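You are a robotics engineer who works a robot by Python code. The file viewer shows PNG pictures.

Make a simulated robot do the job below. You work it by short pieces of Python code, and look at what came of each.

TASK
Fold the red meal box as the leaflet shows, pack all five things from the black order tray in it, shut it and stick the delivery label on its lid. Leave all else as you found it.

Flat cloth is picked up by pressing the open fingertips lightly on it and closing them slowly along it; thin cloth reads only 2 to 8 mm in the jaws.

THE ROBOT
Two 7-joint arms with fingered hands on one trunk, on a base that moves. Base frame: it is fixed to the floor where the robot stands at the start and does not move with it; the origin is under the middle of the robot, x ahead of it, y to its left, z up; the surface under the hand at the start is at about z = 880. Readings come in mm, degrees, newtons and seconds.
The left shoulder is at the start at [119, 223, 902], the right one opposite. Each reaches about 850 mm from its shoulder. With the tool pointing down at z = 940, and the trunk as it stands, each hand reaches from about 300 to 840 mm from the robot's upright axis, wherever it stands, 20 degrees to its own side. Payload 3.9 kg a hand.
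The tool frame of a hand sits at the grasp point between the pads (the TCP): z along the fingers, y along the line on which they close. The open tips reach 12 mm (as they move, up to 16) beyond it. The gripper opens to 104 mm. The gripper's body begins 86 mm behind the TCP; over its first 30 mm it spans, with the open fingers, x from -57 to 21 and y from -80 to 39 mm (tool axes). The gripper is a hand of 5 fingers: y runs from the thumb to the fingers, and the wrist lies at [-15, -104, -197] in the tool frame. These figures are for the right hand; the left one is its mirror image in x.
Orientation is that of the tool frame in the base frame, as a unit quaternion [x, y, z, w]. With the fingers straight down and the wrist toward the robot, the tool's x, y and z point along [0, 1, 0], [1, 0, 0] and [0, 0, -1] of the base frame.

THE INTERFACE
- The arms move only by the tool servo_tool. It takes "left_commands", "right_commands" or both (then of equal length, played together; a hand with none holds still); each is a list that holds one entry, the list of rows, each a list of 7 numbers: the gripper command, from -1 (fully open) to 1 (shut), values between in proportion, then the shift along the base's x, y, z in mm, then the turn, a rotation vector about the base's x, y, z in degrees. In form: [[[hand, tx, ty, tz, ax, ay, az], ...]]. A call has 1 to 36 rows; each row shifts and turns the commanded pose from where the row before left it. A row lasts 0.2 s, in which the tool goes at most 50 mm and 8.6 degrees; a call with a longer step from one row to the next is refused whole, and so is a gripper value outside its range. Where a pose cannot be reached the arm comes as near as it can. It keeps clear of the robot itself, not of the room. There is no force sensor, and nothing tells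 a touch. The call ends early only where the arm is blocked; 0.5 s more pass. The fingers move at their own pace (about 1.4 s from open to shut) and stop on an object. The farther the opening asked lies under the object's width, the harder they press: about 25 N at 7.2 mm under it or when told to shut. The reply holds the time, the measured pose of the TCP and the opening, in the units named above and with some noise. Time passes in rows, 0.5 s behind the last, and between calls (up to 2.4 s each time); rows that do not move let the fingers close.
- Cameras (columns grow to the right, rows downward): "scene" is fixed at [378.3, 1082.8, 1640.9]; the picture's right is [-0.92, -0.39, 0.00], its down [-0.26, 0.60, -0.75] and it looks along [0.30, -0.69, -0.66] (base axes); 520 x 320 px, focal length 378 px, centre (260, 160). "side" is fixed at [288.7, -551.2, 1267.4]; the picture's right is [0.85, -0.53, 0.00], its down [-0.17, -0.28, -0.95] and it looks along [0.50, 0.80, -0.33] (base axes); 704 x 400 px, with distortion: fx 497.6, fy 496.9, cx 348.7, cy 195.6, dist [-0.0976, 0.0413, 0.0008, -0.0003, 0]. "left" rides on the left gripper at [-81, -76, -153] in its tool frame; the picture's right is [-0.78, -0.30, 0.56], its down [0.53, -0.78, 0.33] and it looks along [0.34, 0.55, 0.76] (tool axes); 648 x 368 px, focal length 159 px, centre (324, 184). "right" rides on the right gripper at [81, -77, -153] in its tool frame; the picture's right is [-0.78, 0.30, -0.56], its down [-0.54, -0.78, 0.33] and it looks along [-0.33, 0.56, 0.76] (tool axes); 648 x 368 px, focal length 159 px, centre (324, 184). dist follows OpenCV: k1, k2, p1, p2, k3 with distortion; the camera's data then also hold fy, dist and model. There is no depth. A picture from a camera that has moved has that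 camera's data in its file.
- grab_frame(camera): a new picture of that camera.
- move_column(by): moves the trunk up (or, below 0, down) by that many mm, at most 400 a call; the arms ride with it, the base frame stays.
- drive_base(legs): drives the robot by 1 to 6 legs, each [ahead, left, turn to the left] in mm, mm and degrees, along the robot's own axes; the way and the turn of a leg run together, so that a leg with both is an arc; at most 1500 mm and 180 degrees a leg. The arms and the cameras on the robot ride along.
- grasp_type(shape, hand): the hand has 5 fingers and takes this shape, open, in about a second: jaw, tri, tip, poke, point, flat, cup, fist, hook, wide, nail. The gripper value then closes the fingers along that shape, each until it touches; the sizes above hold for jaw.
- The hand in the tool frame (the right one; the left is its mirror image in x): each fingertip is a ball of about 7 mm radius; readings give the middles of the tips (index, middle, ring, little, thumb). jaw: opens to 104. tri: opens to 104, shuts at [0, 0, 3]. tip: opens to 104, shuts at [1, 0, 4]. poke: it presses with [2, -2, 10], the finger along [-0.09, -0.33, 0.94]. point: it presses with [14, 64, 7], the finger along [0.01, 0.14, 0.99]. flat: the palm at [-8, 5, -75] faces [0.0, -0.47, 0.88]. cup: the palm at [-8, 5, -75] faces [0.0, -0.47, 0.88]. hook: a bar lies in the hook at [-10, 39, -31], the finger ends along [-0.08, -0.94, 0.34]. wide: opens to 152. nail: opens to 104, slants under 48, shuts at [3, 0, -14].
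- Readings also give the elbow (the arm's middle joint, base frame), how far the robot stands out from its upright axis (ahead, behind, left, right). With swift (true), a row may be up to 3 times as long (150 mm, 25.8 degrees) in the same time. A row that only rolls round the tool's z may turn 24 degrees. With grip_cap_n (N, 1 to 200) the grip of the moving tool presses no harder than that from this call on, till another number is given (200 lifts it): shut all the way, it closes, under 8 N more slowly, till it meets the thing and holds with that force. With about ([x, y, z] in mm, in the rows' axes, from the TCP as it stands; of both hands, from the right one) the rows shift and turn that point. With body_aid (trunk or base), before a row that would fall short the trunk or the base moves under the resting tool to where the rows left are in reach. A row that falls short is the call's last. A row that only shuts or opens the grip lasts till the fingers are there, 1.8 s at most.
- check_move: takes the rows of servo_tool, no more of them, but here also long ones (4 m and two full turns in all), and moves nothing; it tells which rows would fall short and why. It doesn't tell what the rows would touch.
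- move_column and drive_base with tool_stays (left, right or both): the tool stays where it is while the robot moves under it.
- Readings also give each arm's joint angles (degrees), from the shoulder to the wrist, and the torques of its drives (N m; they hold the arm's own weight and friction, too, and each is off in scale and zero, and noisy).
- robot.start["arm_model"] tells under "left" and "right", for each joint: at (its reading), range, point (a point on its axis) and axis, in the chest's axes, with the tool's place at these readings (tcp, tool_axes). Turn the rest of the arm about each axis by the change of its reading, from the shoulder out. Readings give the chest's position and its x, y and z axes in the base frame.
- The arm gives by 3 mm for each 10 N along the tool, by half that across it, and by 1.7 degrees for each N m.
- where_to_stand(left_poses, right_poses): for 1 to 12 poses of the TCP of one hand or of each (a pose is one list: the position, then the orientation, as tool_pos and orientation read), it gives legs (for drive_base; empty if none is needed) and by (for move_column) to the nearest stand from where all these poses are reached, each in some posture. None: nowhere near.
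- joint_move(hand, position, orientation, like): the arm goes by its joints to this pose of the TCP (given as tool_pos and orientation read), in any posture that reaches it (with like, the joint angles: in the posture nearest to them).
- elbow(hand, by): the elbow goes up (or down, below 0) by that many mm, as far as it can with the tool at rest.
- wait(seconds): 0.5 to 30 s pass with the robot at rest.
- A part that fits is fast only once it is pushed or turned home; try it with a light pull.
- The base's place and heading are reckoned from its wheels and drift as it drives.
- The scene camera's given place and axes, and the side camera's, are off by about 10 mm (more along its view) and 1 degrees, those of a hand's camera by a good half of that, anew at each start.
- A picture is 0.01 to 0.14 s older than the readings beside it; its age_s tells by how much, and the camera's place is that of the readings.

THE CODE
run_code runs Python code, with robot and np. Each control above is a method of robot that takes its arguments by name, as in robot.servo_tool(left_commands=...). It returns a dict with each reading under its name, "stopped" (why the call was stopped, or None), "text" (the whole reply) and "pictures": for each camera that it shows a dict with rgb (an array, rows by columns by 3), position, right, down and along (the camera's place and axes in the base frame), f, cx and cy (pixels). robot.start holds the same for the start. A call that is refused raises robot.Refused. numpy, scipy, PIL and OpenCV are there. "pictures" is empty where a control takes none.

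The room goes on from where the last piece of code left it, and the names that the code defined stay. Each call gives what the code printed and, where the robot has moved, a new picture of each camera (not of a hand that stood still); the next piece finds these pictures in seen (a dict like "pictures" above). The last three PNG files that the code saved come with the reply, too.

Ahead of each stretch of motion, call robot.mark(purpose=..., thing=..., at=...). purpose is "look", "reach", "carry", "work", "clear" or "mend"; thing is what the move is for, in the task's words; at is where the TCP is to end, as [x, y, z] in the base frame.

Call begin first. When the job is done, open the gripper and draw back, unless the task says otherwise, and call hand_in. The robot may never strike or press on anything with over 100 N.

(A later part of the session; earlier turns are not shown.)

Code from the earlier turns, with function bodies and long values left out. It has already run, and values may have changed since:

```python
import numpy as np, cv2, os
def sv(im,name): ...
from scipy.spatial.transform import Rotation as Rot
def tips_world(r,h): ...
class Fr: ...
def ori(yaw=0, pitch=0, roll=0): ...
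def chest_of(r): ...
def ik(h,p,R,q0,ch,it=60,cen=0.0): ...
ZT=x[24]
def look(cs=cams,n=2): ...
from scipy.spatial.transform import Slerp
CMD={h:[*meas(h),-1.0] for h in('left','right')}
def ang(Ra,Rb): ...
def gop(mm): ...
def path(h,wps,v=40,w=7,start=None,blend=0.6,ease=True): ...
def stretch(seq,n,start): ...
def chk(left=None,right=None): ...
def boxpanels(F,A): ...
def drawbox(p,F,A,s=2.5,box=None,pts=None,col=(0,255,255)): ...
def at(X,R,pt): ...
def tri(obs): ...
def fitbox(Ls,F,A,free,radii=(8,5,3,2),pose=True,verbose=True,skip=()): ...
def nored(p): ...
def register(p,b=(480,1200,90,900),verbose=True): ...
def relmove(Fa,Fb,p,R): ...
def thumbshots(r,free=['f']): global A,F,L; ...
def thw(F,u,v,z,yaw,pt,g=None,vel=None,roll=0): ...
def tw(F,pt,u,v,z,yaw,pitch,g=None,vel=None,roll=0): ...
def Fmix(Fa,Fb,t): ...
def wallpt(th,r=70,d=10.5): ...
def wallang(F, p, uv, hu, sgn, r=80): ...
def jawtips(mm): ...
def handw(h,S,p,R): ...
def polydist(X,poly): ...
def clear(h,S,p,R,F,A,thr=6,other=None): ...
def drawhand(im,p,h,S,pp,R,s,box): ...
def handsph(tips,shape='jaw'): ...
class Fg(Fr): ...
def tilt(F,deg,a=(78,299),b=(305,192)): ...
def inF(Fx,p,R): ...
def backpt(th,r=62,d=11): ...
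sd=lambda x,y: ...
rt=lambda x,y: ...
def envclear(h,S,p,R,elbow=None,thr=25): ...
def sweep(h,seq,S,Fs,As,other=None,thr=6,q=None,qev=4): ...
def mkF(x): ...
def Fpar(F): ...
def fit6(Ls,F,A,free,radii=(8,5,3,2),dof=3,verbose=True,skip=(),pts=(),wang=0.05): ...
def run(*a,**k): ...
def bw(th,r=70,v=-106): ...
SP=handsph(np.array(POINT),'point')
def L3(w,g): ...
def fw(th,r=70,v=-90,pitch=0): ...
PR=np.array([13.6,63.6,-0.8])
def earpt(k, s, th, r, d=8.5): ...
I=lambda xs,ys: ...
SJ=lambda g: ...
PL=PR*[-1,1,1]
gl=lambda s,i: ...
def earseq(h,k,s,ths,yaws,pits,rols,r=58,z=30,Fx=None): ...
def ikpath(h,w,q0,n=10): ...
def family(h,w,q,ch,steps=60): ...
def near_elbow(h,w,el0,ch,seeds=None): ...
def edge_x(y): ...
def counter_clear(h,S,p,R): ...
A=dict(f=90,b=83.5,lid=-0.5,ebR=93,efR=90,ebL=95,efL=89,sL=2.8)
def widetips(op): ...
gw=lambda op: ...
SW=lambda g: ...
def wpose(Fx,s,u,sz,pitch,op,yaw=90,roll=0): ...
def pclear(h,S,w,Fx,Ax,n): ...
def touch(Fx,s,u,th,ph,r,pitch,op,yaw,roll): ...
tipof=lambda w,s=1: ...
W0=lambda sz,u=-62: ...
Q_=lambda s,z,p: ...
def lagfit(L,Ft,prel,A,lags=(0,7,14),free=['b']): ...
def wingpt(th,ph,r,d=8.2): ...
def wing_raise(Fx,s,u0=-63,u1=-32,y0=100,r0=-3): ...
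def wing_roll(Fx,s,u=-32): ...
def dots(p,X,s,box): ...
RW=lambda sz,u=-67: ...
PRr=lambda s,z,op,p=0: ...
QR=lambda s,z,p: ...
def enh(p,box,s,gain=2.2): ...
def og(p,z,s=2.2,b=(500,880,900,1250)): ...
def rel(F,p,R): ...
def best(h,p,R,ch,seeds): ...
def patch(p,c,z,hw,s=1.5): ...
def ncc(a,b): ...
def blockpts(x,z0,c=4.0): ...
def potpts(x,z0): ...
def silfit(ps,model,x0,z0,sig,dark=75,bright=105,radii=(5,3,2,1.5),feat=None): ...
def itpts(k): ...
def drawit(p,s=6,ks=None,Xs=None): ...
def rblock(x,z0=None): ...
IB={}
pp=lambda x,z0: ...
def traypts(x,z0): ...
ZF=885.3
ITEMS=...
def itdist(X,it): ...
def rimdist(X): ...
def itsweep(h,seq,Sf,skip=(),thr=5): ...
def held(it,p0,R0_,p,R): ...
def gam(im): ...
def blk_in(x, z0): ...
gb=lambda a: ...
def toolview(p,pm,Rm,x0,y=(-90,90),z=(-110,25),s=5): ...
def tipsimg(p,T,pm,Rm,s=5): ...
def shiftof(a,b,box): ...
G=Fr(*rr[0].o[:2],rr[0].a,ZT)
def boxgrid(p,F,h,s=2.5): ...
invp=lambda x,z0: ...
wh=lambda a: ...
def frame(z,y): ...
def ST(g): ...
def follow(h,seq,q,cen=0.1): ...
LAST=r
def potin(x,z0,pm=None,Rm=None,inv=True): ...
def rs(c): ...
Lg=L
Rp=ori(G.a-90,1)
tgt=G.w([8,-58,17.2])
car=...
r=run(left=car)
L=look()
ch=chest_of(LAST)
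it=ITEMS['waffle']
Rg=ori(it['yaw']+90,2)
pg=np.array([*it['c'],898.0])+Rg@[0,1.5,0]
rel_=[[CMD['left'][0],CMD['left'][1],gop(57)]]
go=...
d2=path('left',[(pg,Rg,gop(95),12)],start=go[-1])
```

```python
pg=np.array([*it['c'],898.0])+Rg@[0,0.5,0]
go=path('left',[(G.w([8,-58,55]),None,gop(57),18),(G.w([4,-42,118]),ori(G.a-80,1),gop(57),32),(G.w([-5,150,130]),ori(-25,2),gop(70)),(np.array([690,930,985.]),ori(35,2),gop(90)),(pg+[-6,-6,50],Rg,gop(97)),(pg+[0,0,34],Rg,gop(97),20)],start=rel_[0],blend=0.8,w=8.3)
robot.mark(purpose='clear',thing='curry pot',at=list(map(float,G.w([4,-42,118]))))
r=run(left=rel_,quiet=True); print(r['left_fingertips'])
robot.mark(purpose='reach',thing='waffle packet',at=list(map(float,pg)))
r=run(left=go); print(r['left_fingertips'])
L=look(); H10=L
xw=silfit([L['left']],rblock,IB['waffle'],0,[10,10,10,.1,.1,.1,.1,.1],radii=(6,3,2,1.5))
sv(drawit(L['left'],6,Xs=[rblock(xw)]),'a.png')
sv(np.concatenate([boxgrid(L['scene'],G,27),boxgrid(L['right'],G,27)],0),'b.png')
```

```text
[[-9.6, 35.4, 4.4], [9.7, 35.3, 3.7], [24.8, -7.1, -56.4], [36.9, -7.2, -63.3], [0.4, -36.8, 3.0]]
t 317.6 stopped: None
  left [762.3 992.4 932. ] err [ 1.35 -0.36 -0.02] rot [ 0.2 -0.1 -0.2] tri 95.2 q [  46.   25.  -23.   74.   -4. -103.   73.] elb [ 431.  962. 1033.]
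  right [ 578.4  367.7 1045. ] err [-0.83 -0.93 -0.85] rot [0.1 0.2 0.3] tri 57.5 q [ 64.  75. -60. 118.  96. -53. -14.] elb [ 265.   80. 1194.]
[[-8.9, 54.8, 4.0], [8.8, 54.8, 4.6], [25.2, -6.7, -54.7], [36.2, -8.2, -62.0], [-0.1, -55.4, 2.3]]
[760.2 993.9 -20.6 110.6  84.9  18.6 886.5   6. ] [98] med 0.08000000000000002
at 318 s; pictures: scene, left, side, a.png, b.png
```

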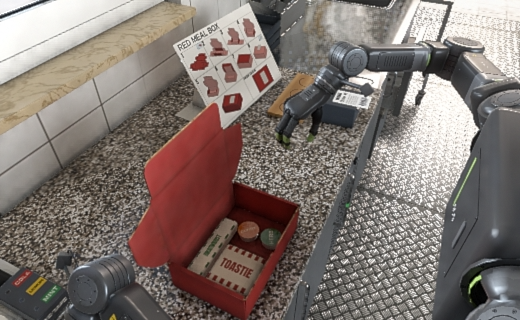

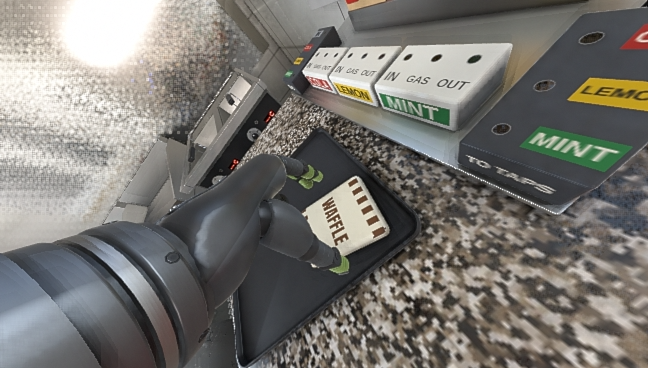

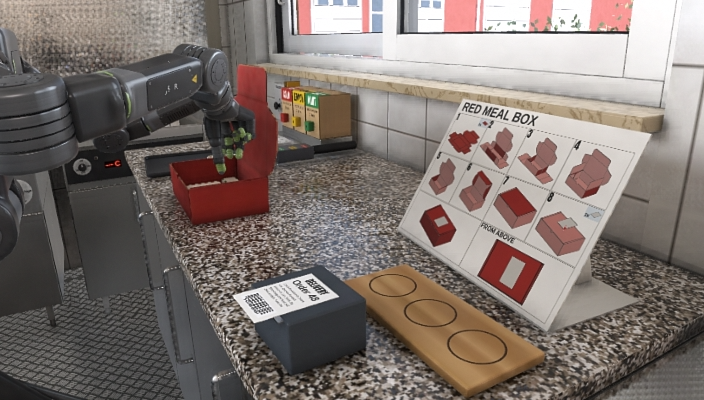

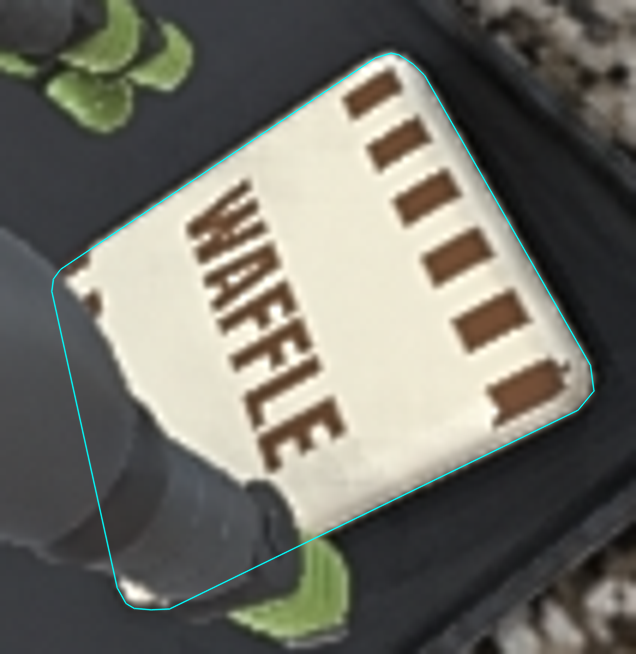

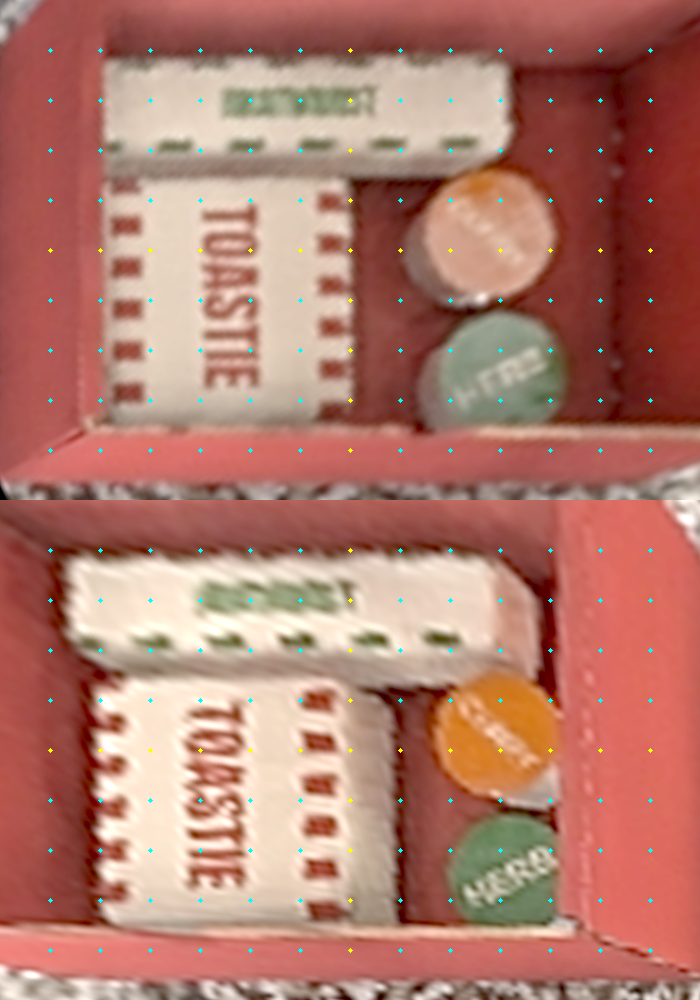

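```python
r=robot.grasp_type(shape='wide',hand='left'); LAST=r; CMD['left'][2]=-1.0
it['c']=np.array([760.3,993.2]); Rg=ori(it['yaw']+90,3); pg=np.array([*it['c'],898.6])+Rg@[0,0.5,0]-[0.8,0,0]
d2=[[pg+[0,0,32],Rg,gw(125)],[pg+[0,0,27],Rg,gw(100)],[pg+[0,0,20],Rg,gw(97)],[pg+[0,0,11],Rg,gw(97)],[pg+[0,0,3],Rg,gw(97)],[pg,Rg,gw(97)]]
robot.mark(purpose='reach',thing='waffle packet',at=list(map(float,pg)))
r=run(left=d2+[[pg,Rg,1.0]],grip_cap_n=6); print(r['left_fingertips'])
Lg=look(['left'])
sv(gam(drawbox(Lg['left'],None,A,s=6,box=(250,140,410,300),pts=tips_world(r,'left')).astype(float)),'a.png')
```

```text
t 321.3 stopped: None
  left [760.4 994.1 899.9] err [0.72 0.43 1.27] rot [ 0.  -0.  -0.1] wide 82.2 q [ 44.  25. -25.  73.  -4. -99.  76.] elb [ 416.  963. 1022.]
  right [ 578.7  367.6 1044.9] err [-0.53 -1.03 -0.95] rot [0.1 0.2 0.3] tri 57.5 q [ 64.  75. -60. 118.  96. -53. -14.] elb [ 264.   83. 1191.]
[[-5.5, 49.9, 4.0], [10.9, 50.5, 3.7], [28.3, 49.5, -0.4], [42.0, 46.0, -13.9], [-0.3, -47.0, 3.1]]
at 321 s; pictures: scene, left, side, a.png
```

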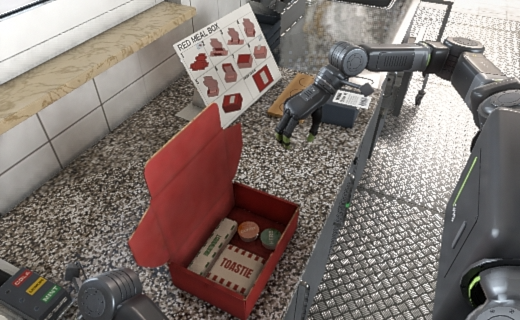

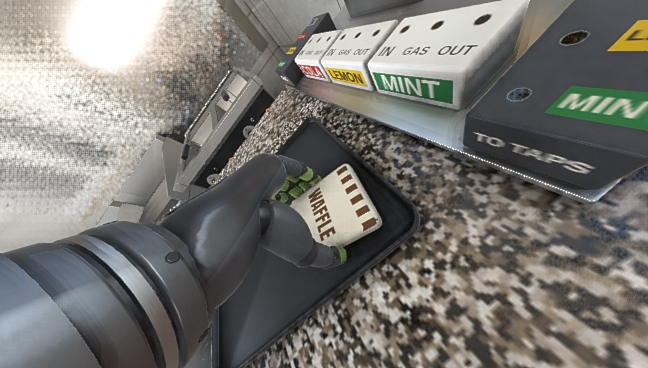

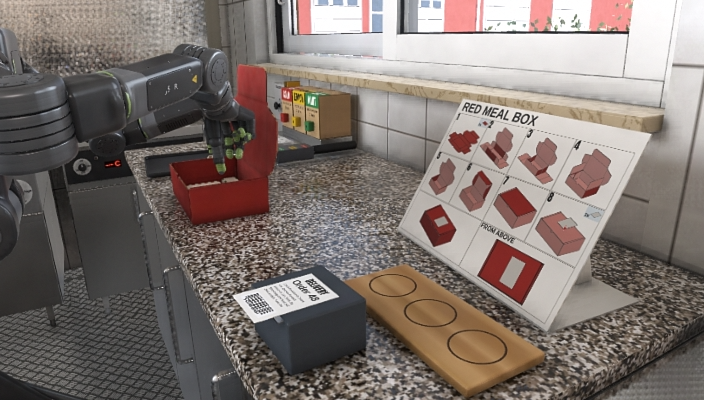

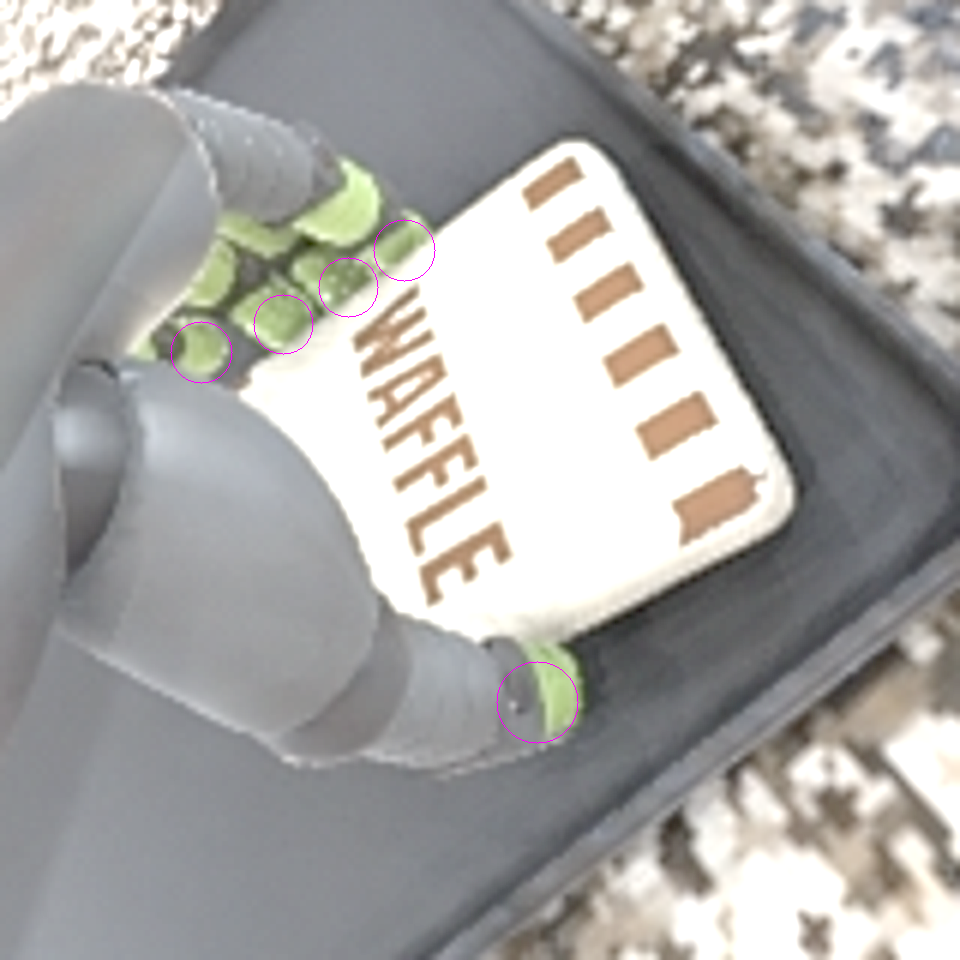

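```python
Rp=ori(G.a,3); tgt=G.w([-10,47,43.3])
robot.mark(purpose='carry',thing='waffle packet',at=list(map(float,tgt)))
r=run(left=path('left',[(pg+[0,0,14],Rg,1.0,6),(pg+[-25,0,34],ori(it['yaw']+78,3),1.0,16)],blend=0.8)); print(r['left_fingertips'])
L=look(['left'])
sv(np.concatenate([gam(drawbox(p['left'],None,A,s=5,box=(250,140,410,300)).astype(float)) for p in (Lg,L)],1),'a.png')
print(shiftof(Lg['left'],L['left'],(308,190,345,240)),shiftof(Lg['left'],L['left'],(335,170,375,228)))
car=path('left',[(np.array([665,900,985.]),ori(32,3),1.0,30),(G.w([-8,150,118]),ori(G.a+6,3),1.0,34),(G.w([-9,55,108]),Rp,1.0,28),(G.w([-10,47,62]),Rp,1.0,18),(tgt,Rp,1.0,9)],blend=0.9,w=6)
sweep('left',car+[[tgt,Rp,gw(95)]],lambda g:SW(gw(84) if g>0.99 else g),G,A,other=('right',ST(gop(57)),*CMD['right'][:2])); itsweep('left',car+[[tgt,Rp,gw(95)]],lambda g:SW(gw(84) if g>0.99 else g),skip=('waffle',))
for i,(p,R,g) in enumerate(car):
    X=held(it,pg+[0,0,1],Rg,p,R); d=min(polydist(X,P_).min() for P_ in boxpanels(G,A).values()); d2=min(itdist(X,ITEMS[k]).min() for k in ('herb','long','toastie'))
    if min(d,d2)<25: print(i,round(d,1),round(d2,1))
```

```text
t 322.9 stopped: None
  left [734.1 994.4 933. ] err [-0.58  0.73  0.37] rot [ 0.4 -0.1 -0.1] wide 82.8 q [  39.   32.  -23.   88.    2. -101.   67.] elb [ 393. 1001. 1017.]
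  right [ 578.3  367.8 1045. ] err [-0.93 -0.83 -0.85] rot [0.1 0.2 0.3] tri 57.5 q [ 64.  75. -60. 118.  96. -53. -14.] elb [ 264.   83. 1191.]
[[-7.1, 49.1, 3.7], [10.9, 49.5, 4.6], [28.3, 49.5, -0.4], [42.0, 46.0, -13.9], [0.5, -47.0, 3.2]]
(np.float64(0.25), np.float64(0.25), 0.99) (np.float64(0.5), np.float64(0.5), 0.97)
0 [727. 983. 939.] [  38.   32.  -23.   91.    4. -102.   66.]   
4 [666. 897. 983.] [  40.   43.  -35.  115.   22. -104.   67.]   
8 [633. 799. 996.] [ 57.  48. -59. 124.  35. -95.  71.]   
12 [618. 696. 990.] [ 69.  37. -75. 123.  37. -92.  77.]   
16 [615. 669. 938.] [ 63.  33. -79. 119.  29. -89.  79.]   
19 [615. 669. 924.] [ 59.  32. -76. 118.  25. -89.  76.]   
  it 17 [615. 669. 928.] thumb-toastie:3.8
  it 18 [615. 669. 924.] thumb-toastie:-0.5
  it 19 [615. 669. 924.] thumb-toastie:-0.7 mid-long:4.7
7 19.0 83.2
8 18.8 75.9
11 20.7 68.8
12 12.6 65.2
13 15.8 56.2
14 19.4 41.3
15 22.0 25.4
16 23.3 13.0
17 23.4 3.9
18 23.4 -0.3
at 323 s; pictures: scene, left, side, a.png
```

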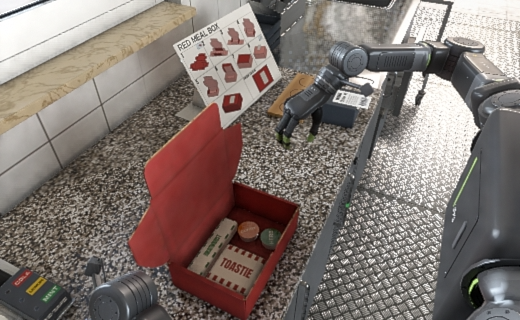

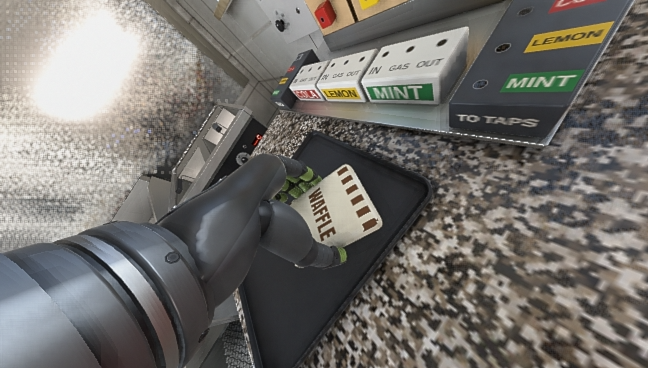

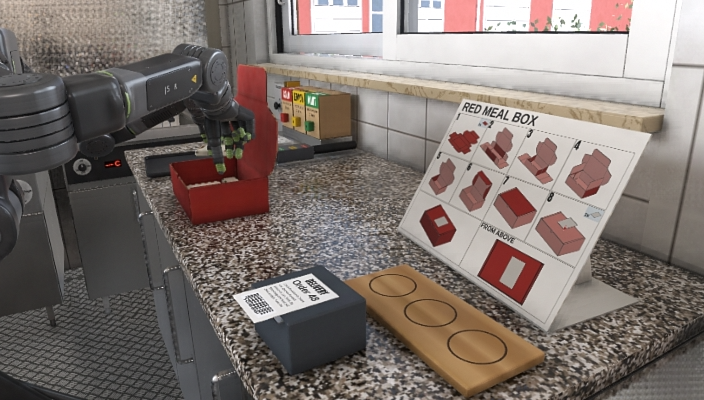

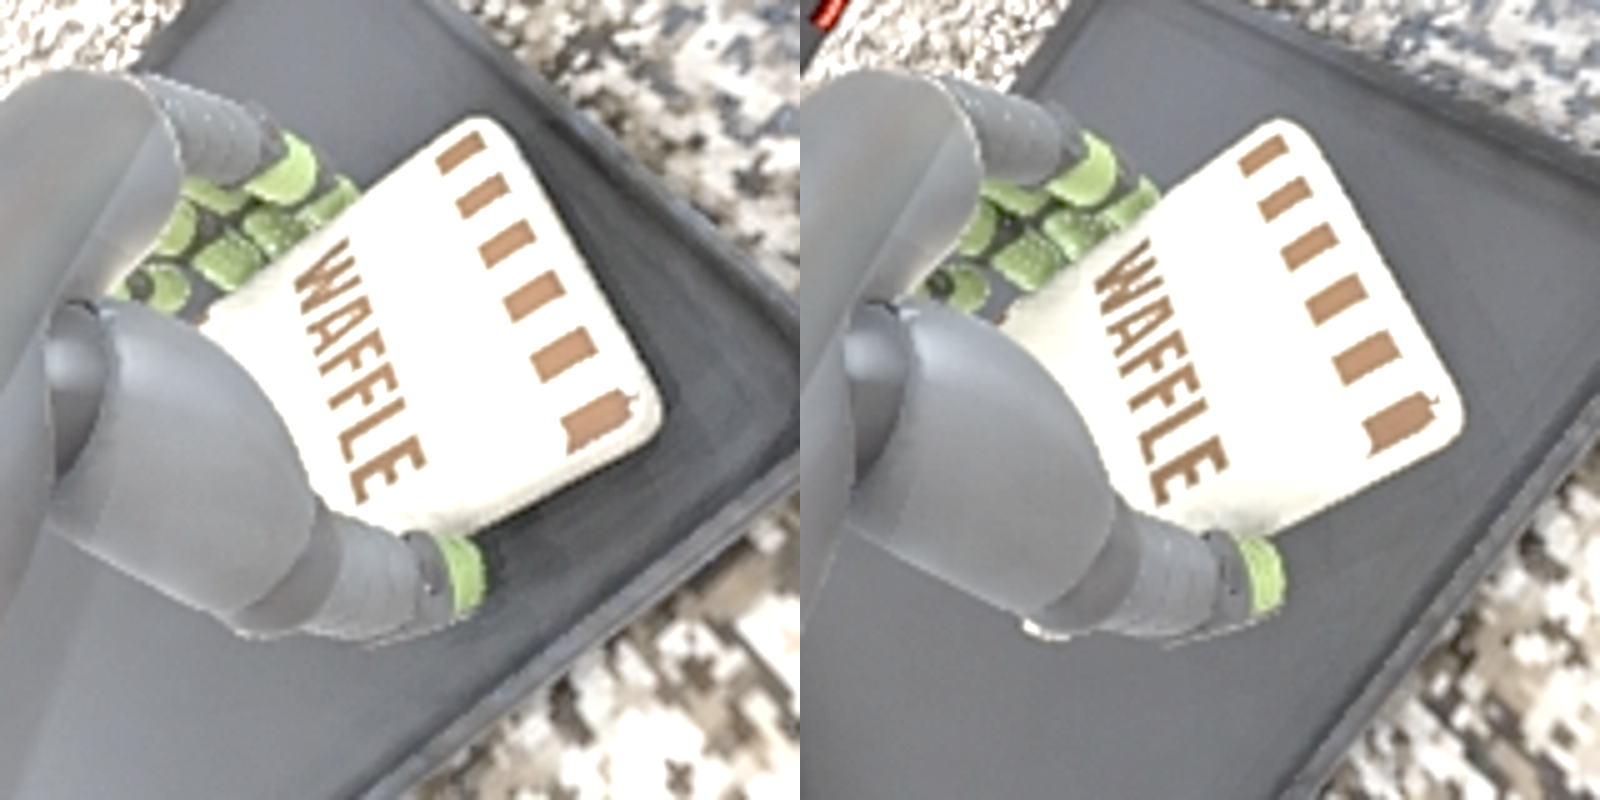

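```python
tgt=G.w([-10,47,44.2])
car=path('left',[(np.array([662,900,988.]),ori(32,3),1.0,30),(G.w([-8,150,122]),ori(G.a+6,3),1.0,34),(G.w([-9,50,112]),Rp,1.0,28),(G.w([-10,47,62]),Rp,1.0,18),(tgt,Rp,1.0,9)],blend=0.9,w=6)
r=run(left=car); print(r['left_fingertips'])
L=look()
sv(gam(drawbox(L['left'],None,A,s=4,box=(240,90,480,330)).astype(float)),'a.png')
sv(gam(drawbox(L['right'],None,A,s=7,box=(215,60,345,200)).astype(float)),'b.png')
rr=fit6(L,G,A,['b','lid'],radii=(5,3,2),dof=3)
```

```text
t 326.9 stopped: None
  left [616.8 669.5 924.5] err [ 1.79  0.62 -0.55] rot [-0.1 -0.2 -0.3] wide 79.5 q [ 34.  20. -47. 118.   9. -98.  50.] elb [381. 932. 977.]
  right [ 579.   367.6 1045.4] err [-0.23 -1.03 -0.45] rot [0.1 0.2 0.3] tri 57.5 q [ 64.  75. -60. 118.  96. -53. -14.] elb [ 264.   83. 1191.]
[[-7.1, 49.1, 3.7], [10.9, 49.5, 4.6], [26.0, 48.9, -0.6], [42.0, 46.0, -13.9], [0.5, -47.0, 3.2]]
pose [623.1 621.4  -4.  880.8   0.    0. ] {'b': 88.0, 'lid': -1.7} n [191, 252, 145, 227] med 0.36
at 327 s; pictures: scene, left, side, a.png, b.png
```

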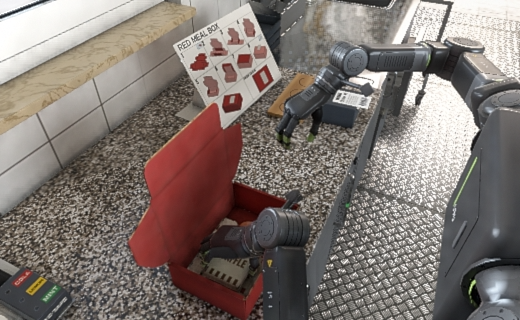

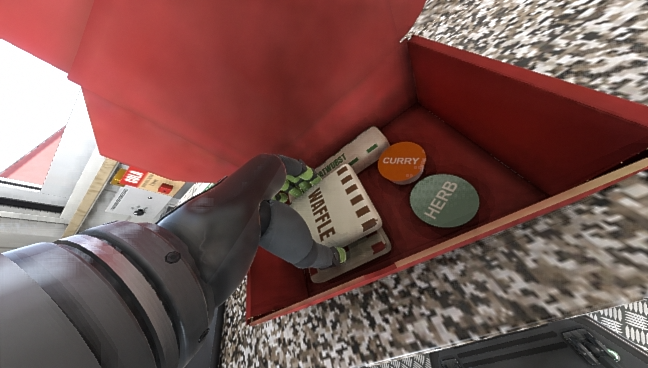

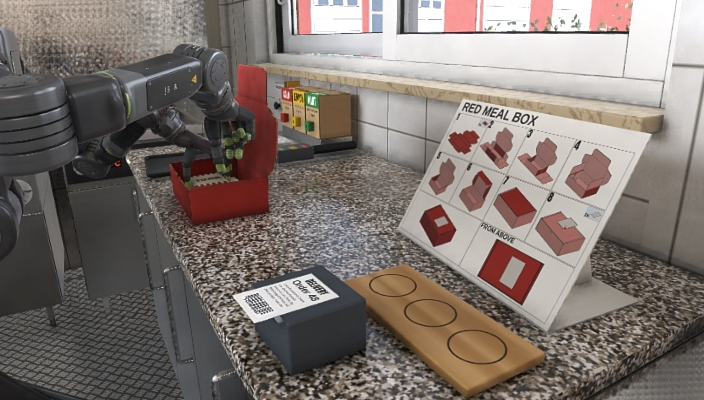

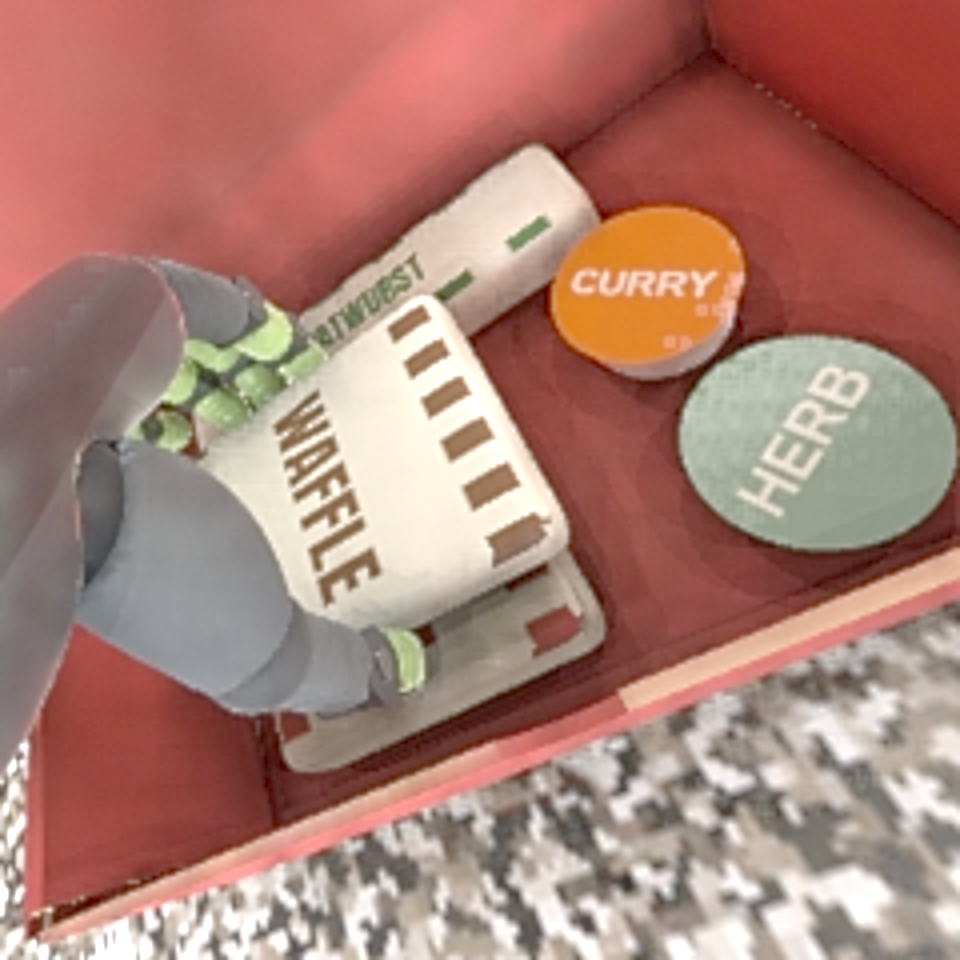

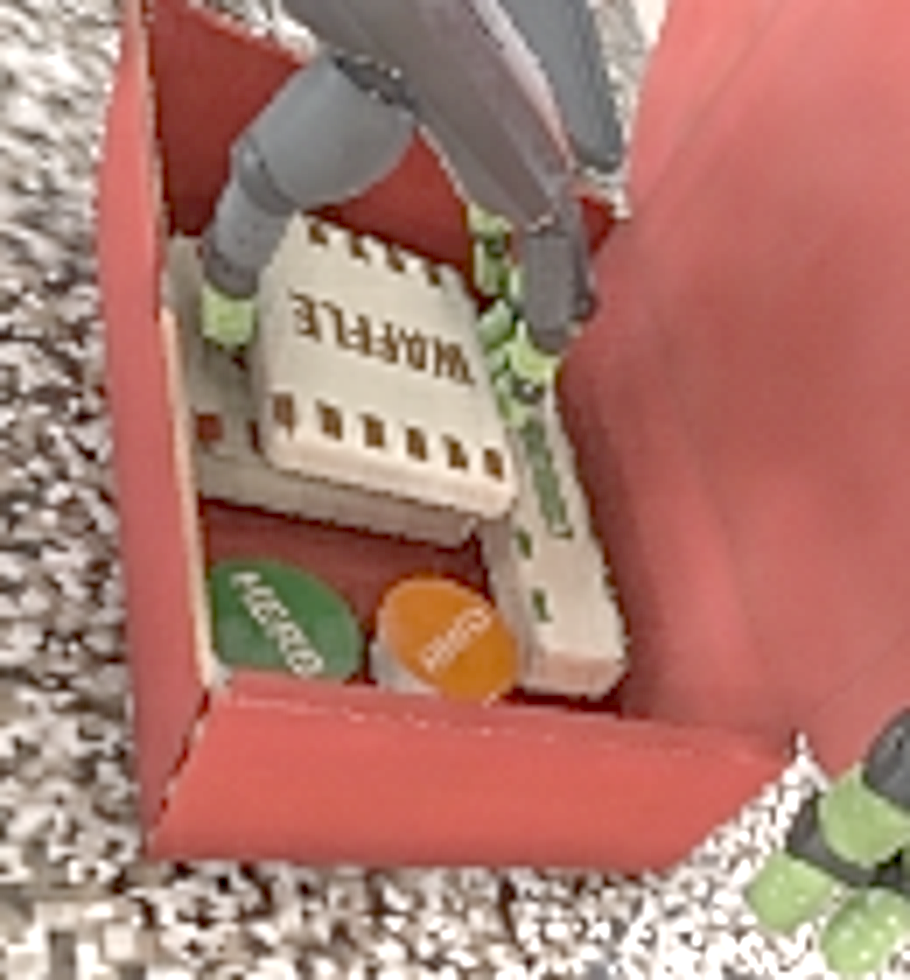

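```python
G=Fr(622.3,621.4,-4.03,ZT); A.update(b=87.4,lid=-1.1)
FD=np.array([0.01,0.14,0.99]); FD/=np.linalg.norm(FD)
def fori(h,F,dip,slant,spin):
    # index points +u, dipping by dip, slanting inward by slant; spin swings the hand's body outboard
    sg=1 if h=='right' else -1
    d=np.array([np.cos(np.radians(dip))*np.cos(np.radians(slant)),sg*np.cos(np.radians(dip))*np.sin(np.radians(slant)),-np.sin(np.radians(dip))])
    upv=np.array([0,0,1.])-d*d[2]; upv/=np.linalg.norm(upv); inw=sg*np.cross(upv,d)
    y=upv*np.cos(np.radians(spin))+inw*np.sin(np.radians(spin))
    W=frame(d,y); T=frame(FD*[sg,1,1],np.array([0,1.,0]))
    return F.R@W@T.T
def lidpt(a,h,phi,sg=1,th=90,off=0):
    f=np.radians(phi); t=np.radians(th); hh=h*np.sin(t)-off*np.cos(t); vv=121+h*np.cos(t)+off*np.sin(t)
    return np.array([90.7-a*np.sin(f)-hh*np.cos(f),sg*vv,81.1+a*np.cos(f)-hh*np.sin(f)])
ch=chest_of(LAST); qL=np.array(LAST['left_joint angles']); qR=np.array(LAST['right_joint angles'])
for D in (0,90):
  chD=(ch[0]-ch[1][:,0]*D,ch[1])
  for dip in (25,38,50):
    for spin in (0,25,50,75):
        out=[]
        for h,sg,P_,q0 in (('right',-1,PR,qR),('left',1,PL,np.array([50,50,-55,110,60,-60,20.]))):
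            q=q0; o=[]
            for P in (np.array([118,sg*196,198]),lidpt(120,55,2,sg,90,8.6),lidpt(120,55,28,sg,90,8.6),lidpt(120,55,55,sg,90,8.6)):
                R=fori(h,G,dip,15,spin); q,e,a=ik(h,G.w(P)-R@P_,R,q,chD,it=40,cen=0.2); o.append(('X' if e>2 else '')+str(q[[3,4,5]].astype(int).tolist()).replace(' ',''))
            out.append(' '.join(o))
        print(D,dip,spin,' | '.join(out))
```

```text
0 25 0 [118,-21,-26] [133,-33,-36] [134,-49,-29] [127,-71,-11] | [112,-5,-14] [130,-15,-24] [132,-24,-15] [126,-28,-1]
0 25 25 [114,-1,-13] [132,-12,-27] [135,-25,-20] [129,-36,-7] | [106,15,-1] [127,7,-14] [130,0,-8] [124,-4,1]
0 25 50 [109,40,-4] [130,22,-23] [135,10,-19] [131,0,-10] | [100,30,11] [123,34,-7] [128,24,-4] [125,18,2]
0 25 75 [105,92,-25] [127,50,-26] [134,33,-22] [133,15,-16] | [95,98,-45] [120,83,-32] [126,82,-16] [126,69,0]
0 38 0 [124,-3,-43] [140,-13,-59] X[142,-27,-53] [138,-42,-45] | [118,10,-30] [137,-2,-45] [140,-15,-39] [136,-30,-29]
0 38 25 [118,17,-24] [137,4,-43] [141,-10,-41] [137,-29,-34] | [109,44,-13] [131,19,-28] [136,3,-24] [133,-10,-17]
0 38 50 [110,69,-20] [131,35,-33] [137,19,-30] [136,0,-25] | [100,94,-32] [124,61,-23] [130,41,-15] [129,21,-10]
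0 38 75 [101,89,-42] [124,67,-41] [132,56,-35] [134,41,-28] | [91,96,-53] [117,84,-45] [125,82,-34] [126,77,-21]
0 50 0 [125,18,-53] X[142,6,-75] X[142,-5,-69] X[142,-20,-60] | [119,29,-42] [139,15,-59] X[142,4,-52] X[142,-13,-48]
0 50 25 [117,42,-36] [137,25,-53] X[142,14,-51] X[142,-2,-46] | [109,64,-31] [132,38,-39] [138,22,-34] [137,1,-29]
0 50 50 [107,77,-39] [128,54,-45] [136,42,-41] [137,27,-36] | [97,90,-46] [122,73,-41] [129,64,-31] [130,49,-22]
0 50 75 [95,90,-57] [118,77,-55] [128,71,-49] [131,60,-41] | [85,95,-65] [111,88,-58] [121,86,-49] [124,81,-40]
90 25 0 [100,-9,-19] [117,-21,-31] [121,-33,-26] [116,-46,-13] | [93,7,-9] [114,-3,-21] [118,-11,-16] [114,-17,-5]
90 25 25 [94,20,-7] [115,7,-22] [120,0,-18] [116,-9,-9] | [85,39,6] [110,32,-13] [114,26,-8] [111,22,0]
90 25 50 [89,49,5] [112,35,-19] [118,25,-17] [117,17,-10] | [77,93,-43] [105,78,-30] [111,81,-20] [110,89,-25]
90 25 75 [83,90,-41] [108,67,-32] [116,56,-24] [117,45,-16] | [70,94,-54] [100,83,-44] [109,84,-38] [109,86,-34]
90 38 0 [105,5,-36] [123,-5,-52] [128,-14,-49] [125,-26,-40] | [98,22,-26] [120,7,-40] [125,-1,-37] [123,-11,-28]
90 38 25 [98,35,-21] [119,16,-38] [125,6,-36] [124,-5,-29] | [89,76,-14] [113,35,-27] [120,24,-23] [118,14,-17]
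90 38 50 [88,82,-30] [112,49,-33] [120,39,-30] [120,28,-24] | [77,91,-44] [105,73,-36] [113,69,-27] [113,64,-15]
90 38 75 [78,88,-51] [104,73,-46] [114,67,-40] [116,60,-32] | [65,92,-61] [96,84,-53] [106,83,-47] [109,82,-39]
90 50 0 [106,24,-47] [124,12,-65] [131,3,-65] [130,-7,-59] | [99,37,-40] [121,22,-54] [128,13,-52] [128,2,-45]
90 50 25 [97,53,-35] [118,33,-48] [126,23,-48] [127,12,-43] | [88,72,-37] [113,49,-41] [121,39,-36] [121,28,-30]
90 50 50 [84,80,-46] [109,61,-47] [118,53,-43] [120,44,-37] | [73,87,-54] [102,76,-49] [111,72,-42] [113,68,-33]
90 50 75 [69,88,-63] [97,79,-58] [108,75,-53] [112,70,-46] | [55,90,-71] [89,87,-63] [101,86,-57] [105,84,-51]
at 327 s; pictures: none, as the robot has not moved
```

```python
DIP,SL,SPIN=45,15,78
RF={h:fori(h,G,DIP,SL,SPIN) for h in ('left','right')}; PT={'left':PL,'right':PR}; SG={'left':1,'right':-1}
def fdir(h): return G.R.T@RF[h]@(FD*[-SG[h],1,1])
def edgetip(h,phi,th,s,gap,a=130):
    sg=SG[h]; E=lidpt(a,71,phi,sg,th); n=np.array([np.sin(np.radians(SL)),sg*np.cos(np.radians(SL)),0]); return E+n*(7.3+gap)+fdir(h)*s
def ftw(h,Pl,F=None,R=None):
    F=F or G; R=RF[h] if R is None else R; return F.w(Pl)-R@PT[h]
pre={h:ftw(h,edgetip(h,-3.7,0,8,32)) for h in RF}
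rel_=[[CMD['left'][0],CMD['left'][1],gw(95)]]
slr=Slerp([0,1],Rot.from_matrix([CMD['left'][1],RF['left']])); print(ang(CMD['left'][1],RF['left']),ang(CMD['right'][1],RF['right']))
sl=path('left',[(G.w([-9,48,80]),None,gw(95),20),(G.w([-12,70,135]),slr(0.1).as_matrix(),gw(85),32),(G.w([-5,250,195]),slr(0.6).as_matrix(),gw(60)),(pre['left'],RF['left'],gw(60),30)],start=rel_[0],blend=0.9)
sr=stretch(path('right',[(pre['right'],RF['right'],gop(57))]),len(sl),CMD['right'])
print(len(sl),G.l(pre['left']),G.l(pre['right']))
q=sweep('left',sl,SW,G,A,thr=12); sweep('left',[sl[-1]],SP,G,A,thr=30,q=q)
q=sweep('right',sr,ST,G,A,thr=12); sweep('right',[sr[-1]],SP,G,A,thr=30,q=q)
chk(left=sl,right=sr)
```

```text
96.97156105338273 53.999489488699595
18 [125.92 292.29 211.14] [ 125.92 -292.29  211.14]
0 [615. 669. 935.] [ 37.  22. -50. 118.  12. -98.  53.]  thumb-f:11 
4 [ 617.  709. 1020.] [ 62.  39. -63. 127.  35. -92.  56.]   
8 [ 628.  806. 1054.] [ 64.  66. -62. 131.  49. -61.  25.]   
12 [ 666.  879. 1080.] [ 60.  76. -54. 118.  82. -42. -33.]   
16 [ 757.  901. 1091.] [ 57.  58. -39.  88. 101. -60. -87.]   
17 [ 768.  904. 1092.] [ 57.  55. -35.  84. 100. -65. -93.]   
0 [ 768.  904. 1092.] [ 56.  54. -33.  84.  98. -66. -93.]  idx-dL:27 
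0 [ 584.  367. 1047.] [ 62.  73. -57. 118.  95. -54. -15.]   
4 [ 616.  357. 1057.] [ 57.  69. -49. 114.  93. -57. -27.]   
8 [ 653.  345. 1069.] [ 55.  65. -44. 108.  91. -58. -43.]   
12 [ 690.  333. 1080.] [ 54.  61. -40. 103.  91. -59. -60.]   
16 [ 723.  322. 1091.] [ 54.  57. -36.  97.  92. -60. -77.]   
17 [ 727.  321. 1092.] [ 53.  56. -35.  96.  92. -60. -79.]   
0 [ 727.  321. 1092.] [ 53.  56. -34.  96.  91. -60. -79.]  idx-dR:27 
18 rows: every row is in reach
left fingertips at the last pose, as now bent (base frame): [[763.0, 855.0, 1087.0], [775.0, 854.0, 1099.0], [784.0, 854.0, 1113.0], [786.0, 858.0, 1134.0], [775.0, 950.0, 1088.0]]
right fingertips at the last pose, as now bent (base frame): [[726.0, 356.0, 1085.0], [739.0, 356.0, 1098.0], [707.0, 312.0, 1149.0], [709.0, 310.0, 1161.0], [728.0, 284.0, 1088.0]]
at 327 s; pictures: scene, side
```

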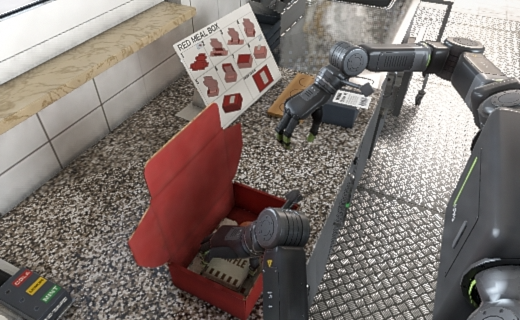

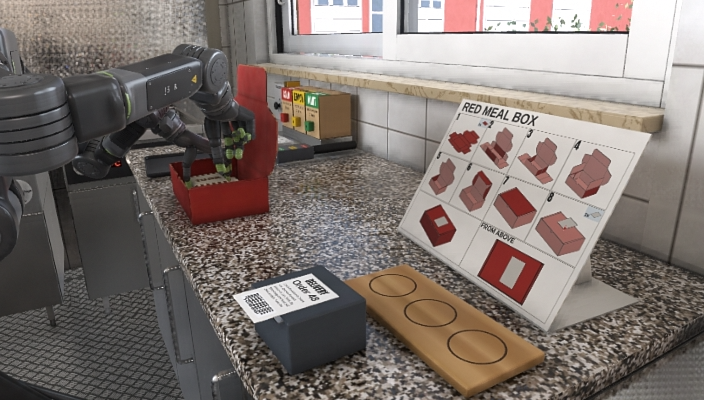

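```python
robot.mark(purpose='clear',thing='waffle packet',at=list(map(float,G.w([-12,70,135]))))
r=run(left=rel_,quiet=True); print(r['left_fingertips'])
robot.mark(purpose='reach',thing='dust flaps of the red meal box',at=list(map(float,pre['left'])))
r=run(left=sl,right=sr)
for h in ('left','right'):
    r=robot.grasp_type(shape='point',hand=h); LAST=r; CMD[h][2]=-1.0
print(r['left_fingertips'],r['right_fingertips'])
L=look(n=3); H11=L
rr=fit6(L,G,A,['b','lid','dL','dR','t'],radii=(5,3,2),dof=3)
sv(drawbox(L['left'],rr[0],rr[1],s=2.2,pts=tips_world(r,'left')[:1]),'a.png'); sv(drawbox(L['right'],rr[0],rr[1],s=2.2,pts=tips_world(r,'right')[:1]),'b.png')
sv(gam(drawbox(L['scene'],None,A,s=4.5,box=(80,80,330,320)).astype(float)),'c.png')
```

```text
[[-6.0, 54.5, 4.5], [11.1, 54.4, 4.1], [26.8, 55.0, -0.4], [41.8, 52.8, -17.6], [0.9, -55.9, 2.1]]
t 332.9 stopped: None
  left [ 770.8  905.2 1090.4] err [ 2.35  1.08 -1.59] rot [-0.   0.2 -0.3] wide 60.8 q [ 52.  50. -24.  84.  93. -72. -92.] elb [ 386. 1075. 1105.]
  right [ 727.9  320.8 1092.3] err [ 0.53 -0.18  0.31] rot [ 0.2  0.3 -0.2] tri 57.5 q [ 67.  64. -56.  96. 102. -50. -80.] elb [ 322.  104. 1174.]
[[-14.1, 63.1, 0.1], [9.7, -6.8, -57.8], [24.2, -10.1, -63.6], [37.1, -10.1, -67.8], [-16.9, 30.9, -26.7]] [[13.4, 66.1, -2.5], [-10.3, -8.3, -52.1], [-24.6, -11.0, -56.7], [-37.9, -10.1, -61.7], [18.4, 32.9, -26.6]]
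pose [622.3 621.1  -4.  880.8   0.    0. ] {'b': 86.8, 'lid': 1.0, 'dL': 1.5, 'dR': 1.8, 't': -0.2} n [256, 248, 185, 152] med 0.44
at 336 s; pictures: scene, right, left, side, a.png, b.png, c.png
```

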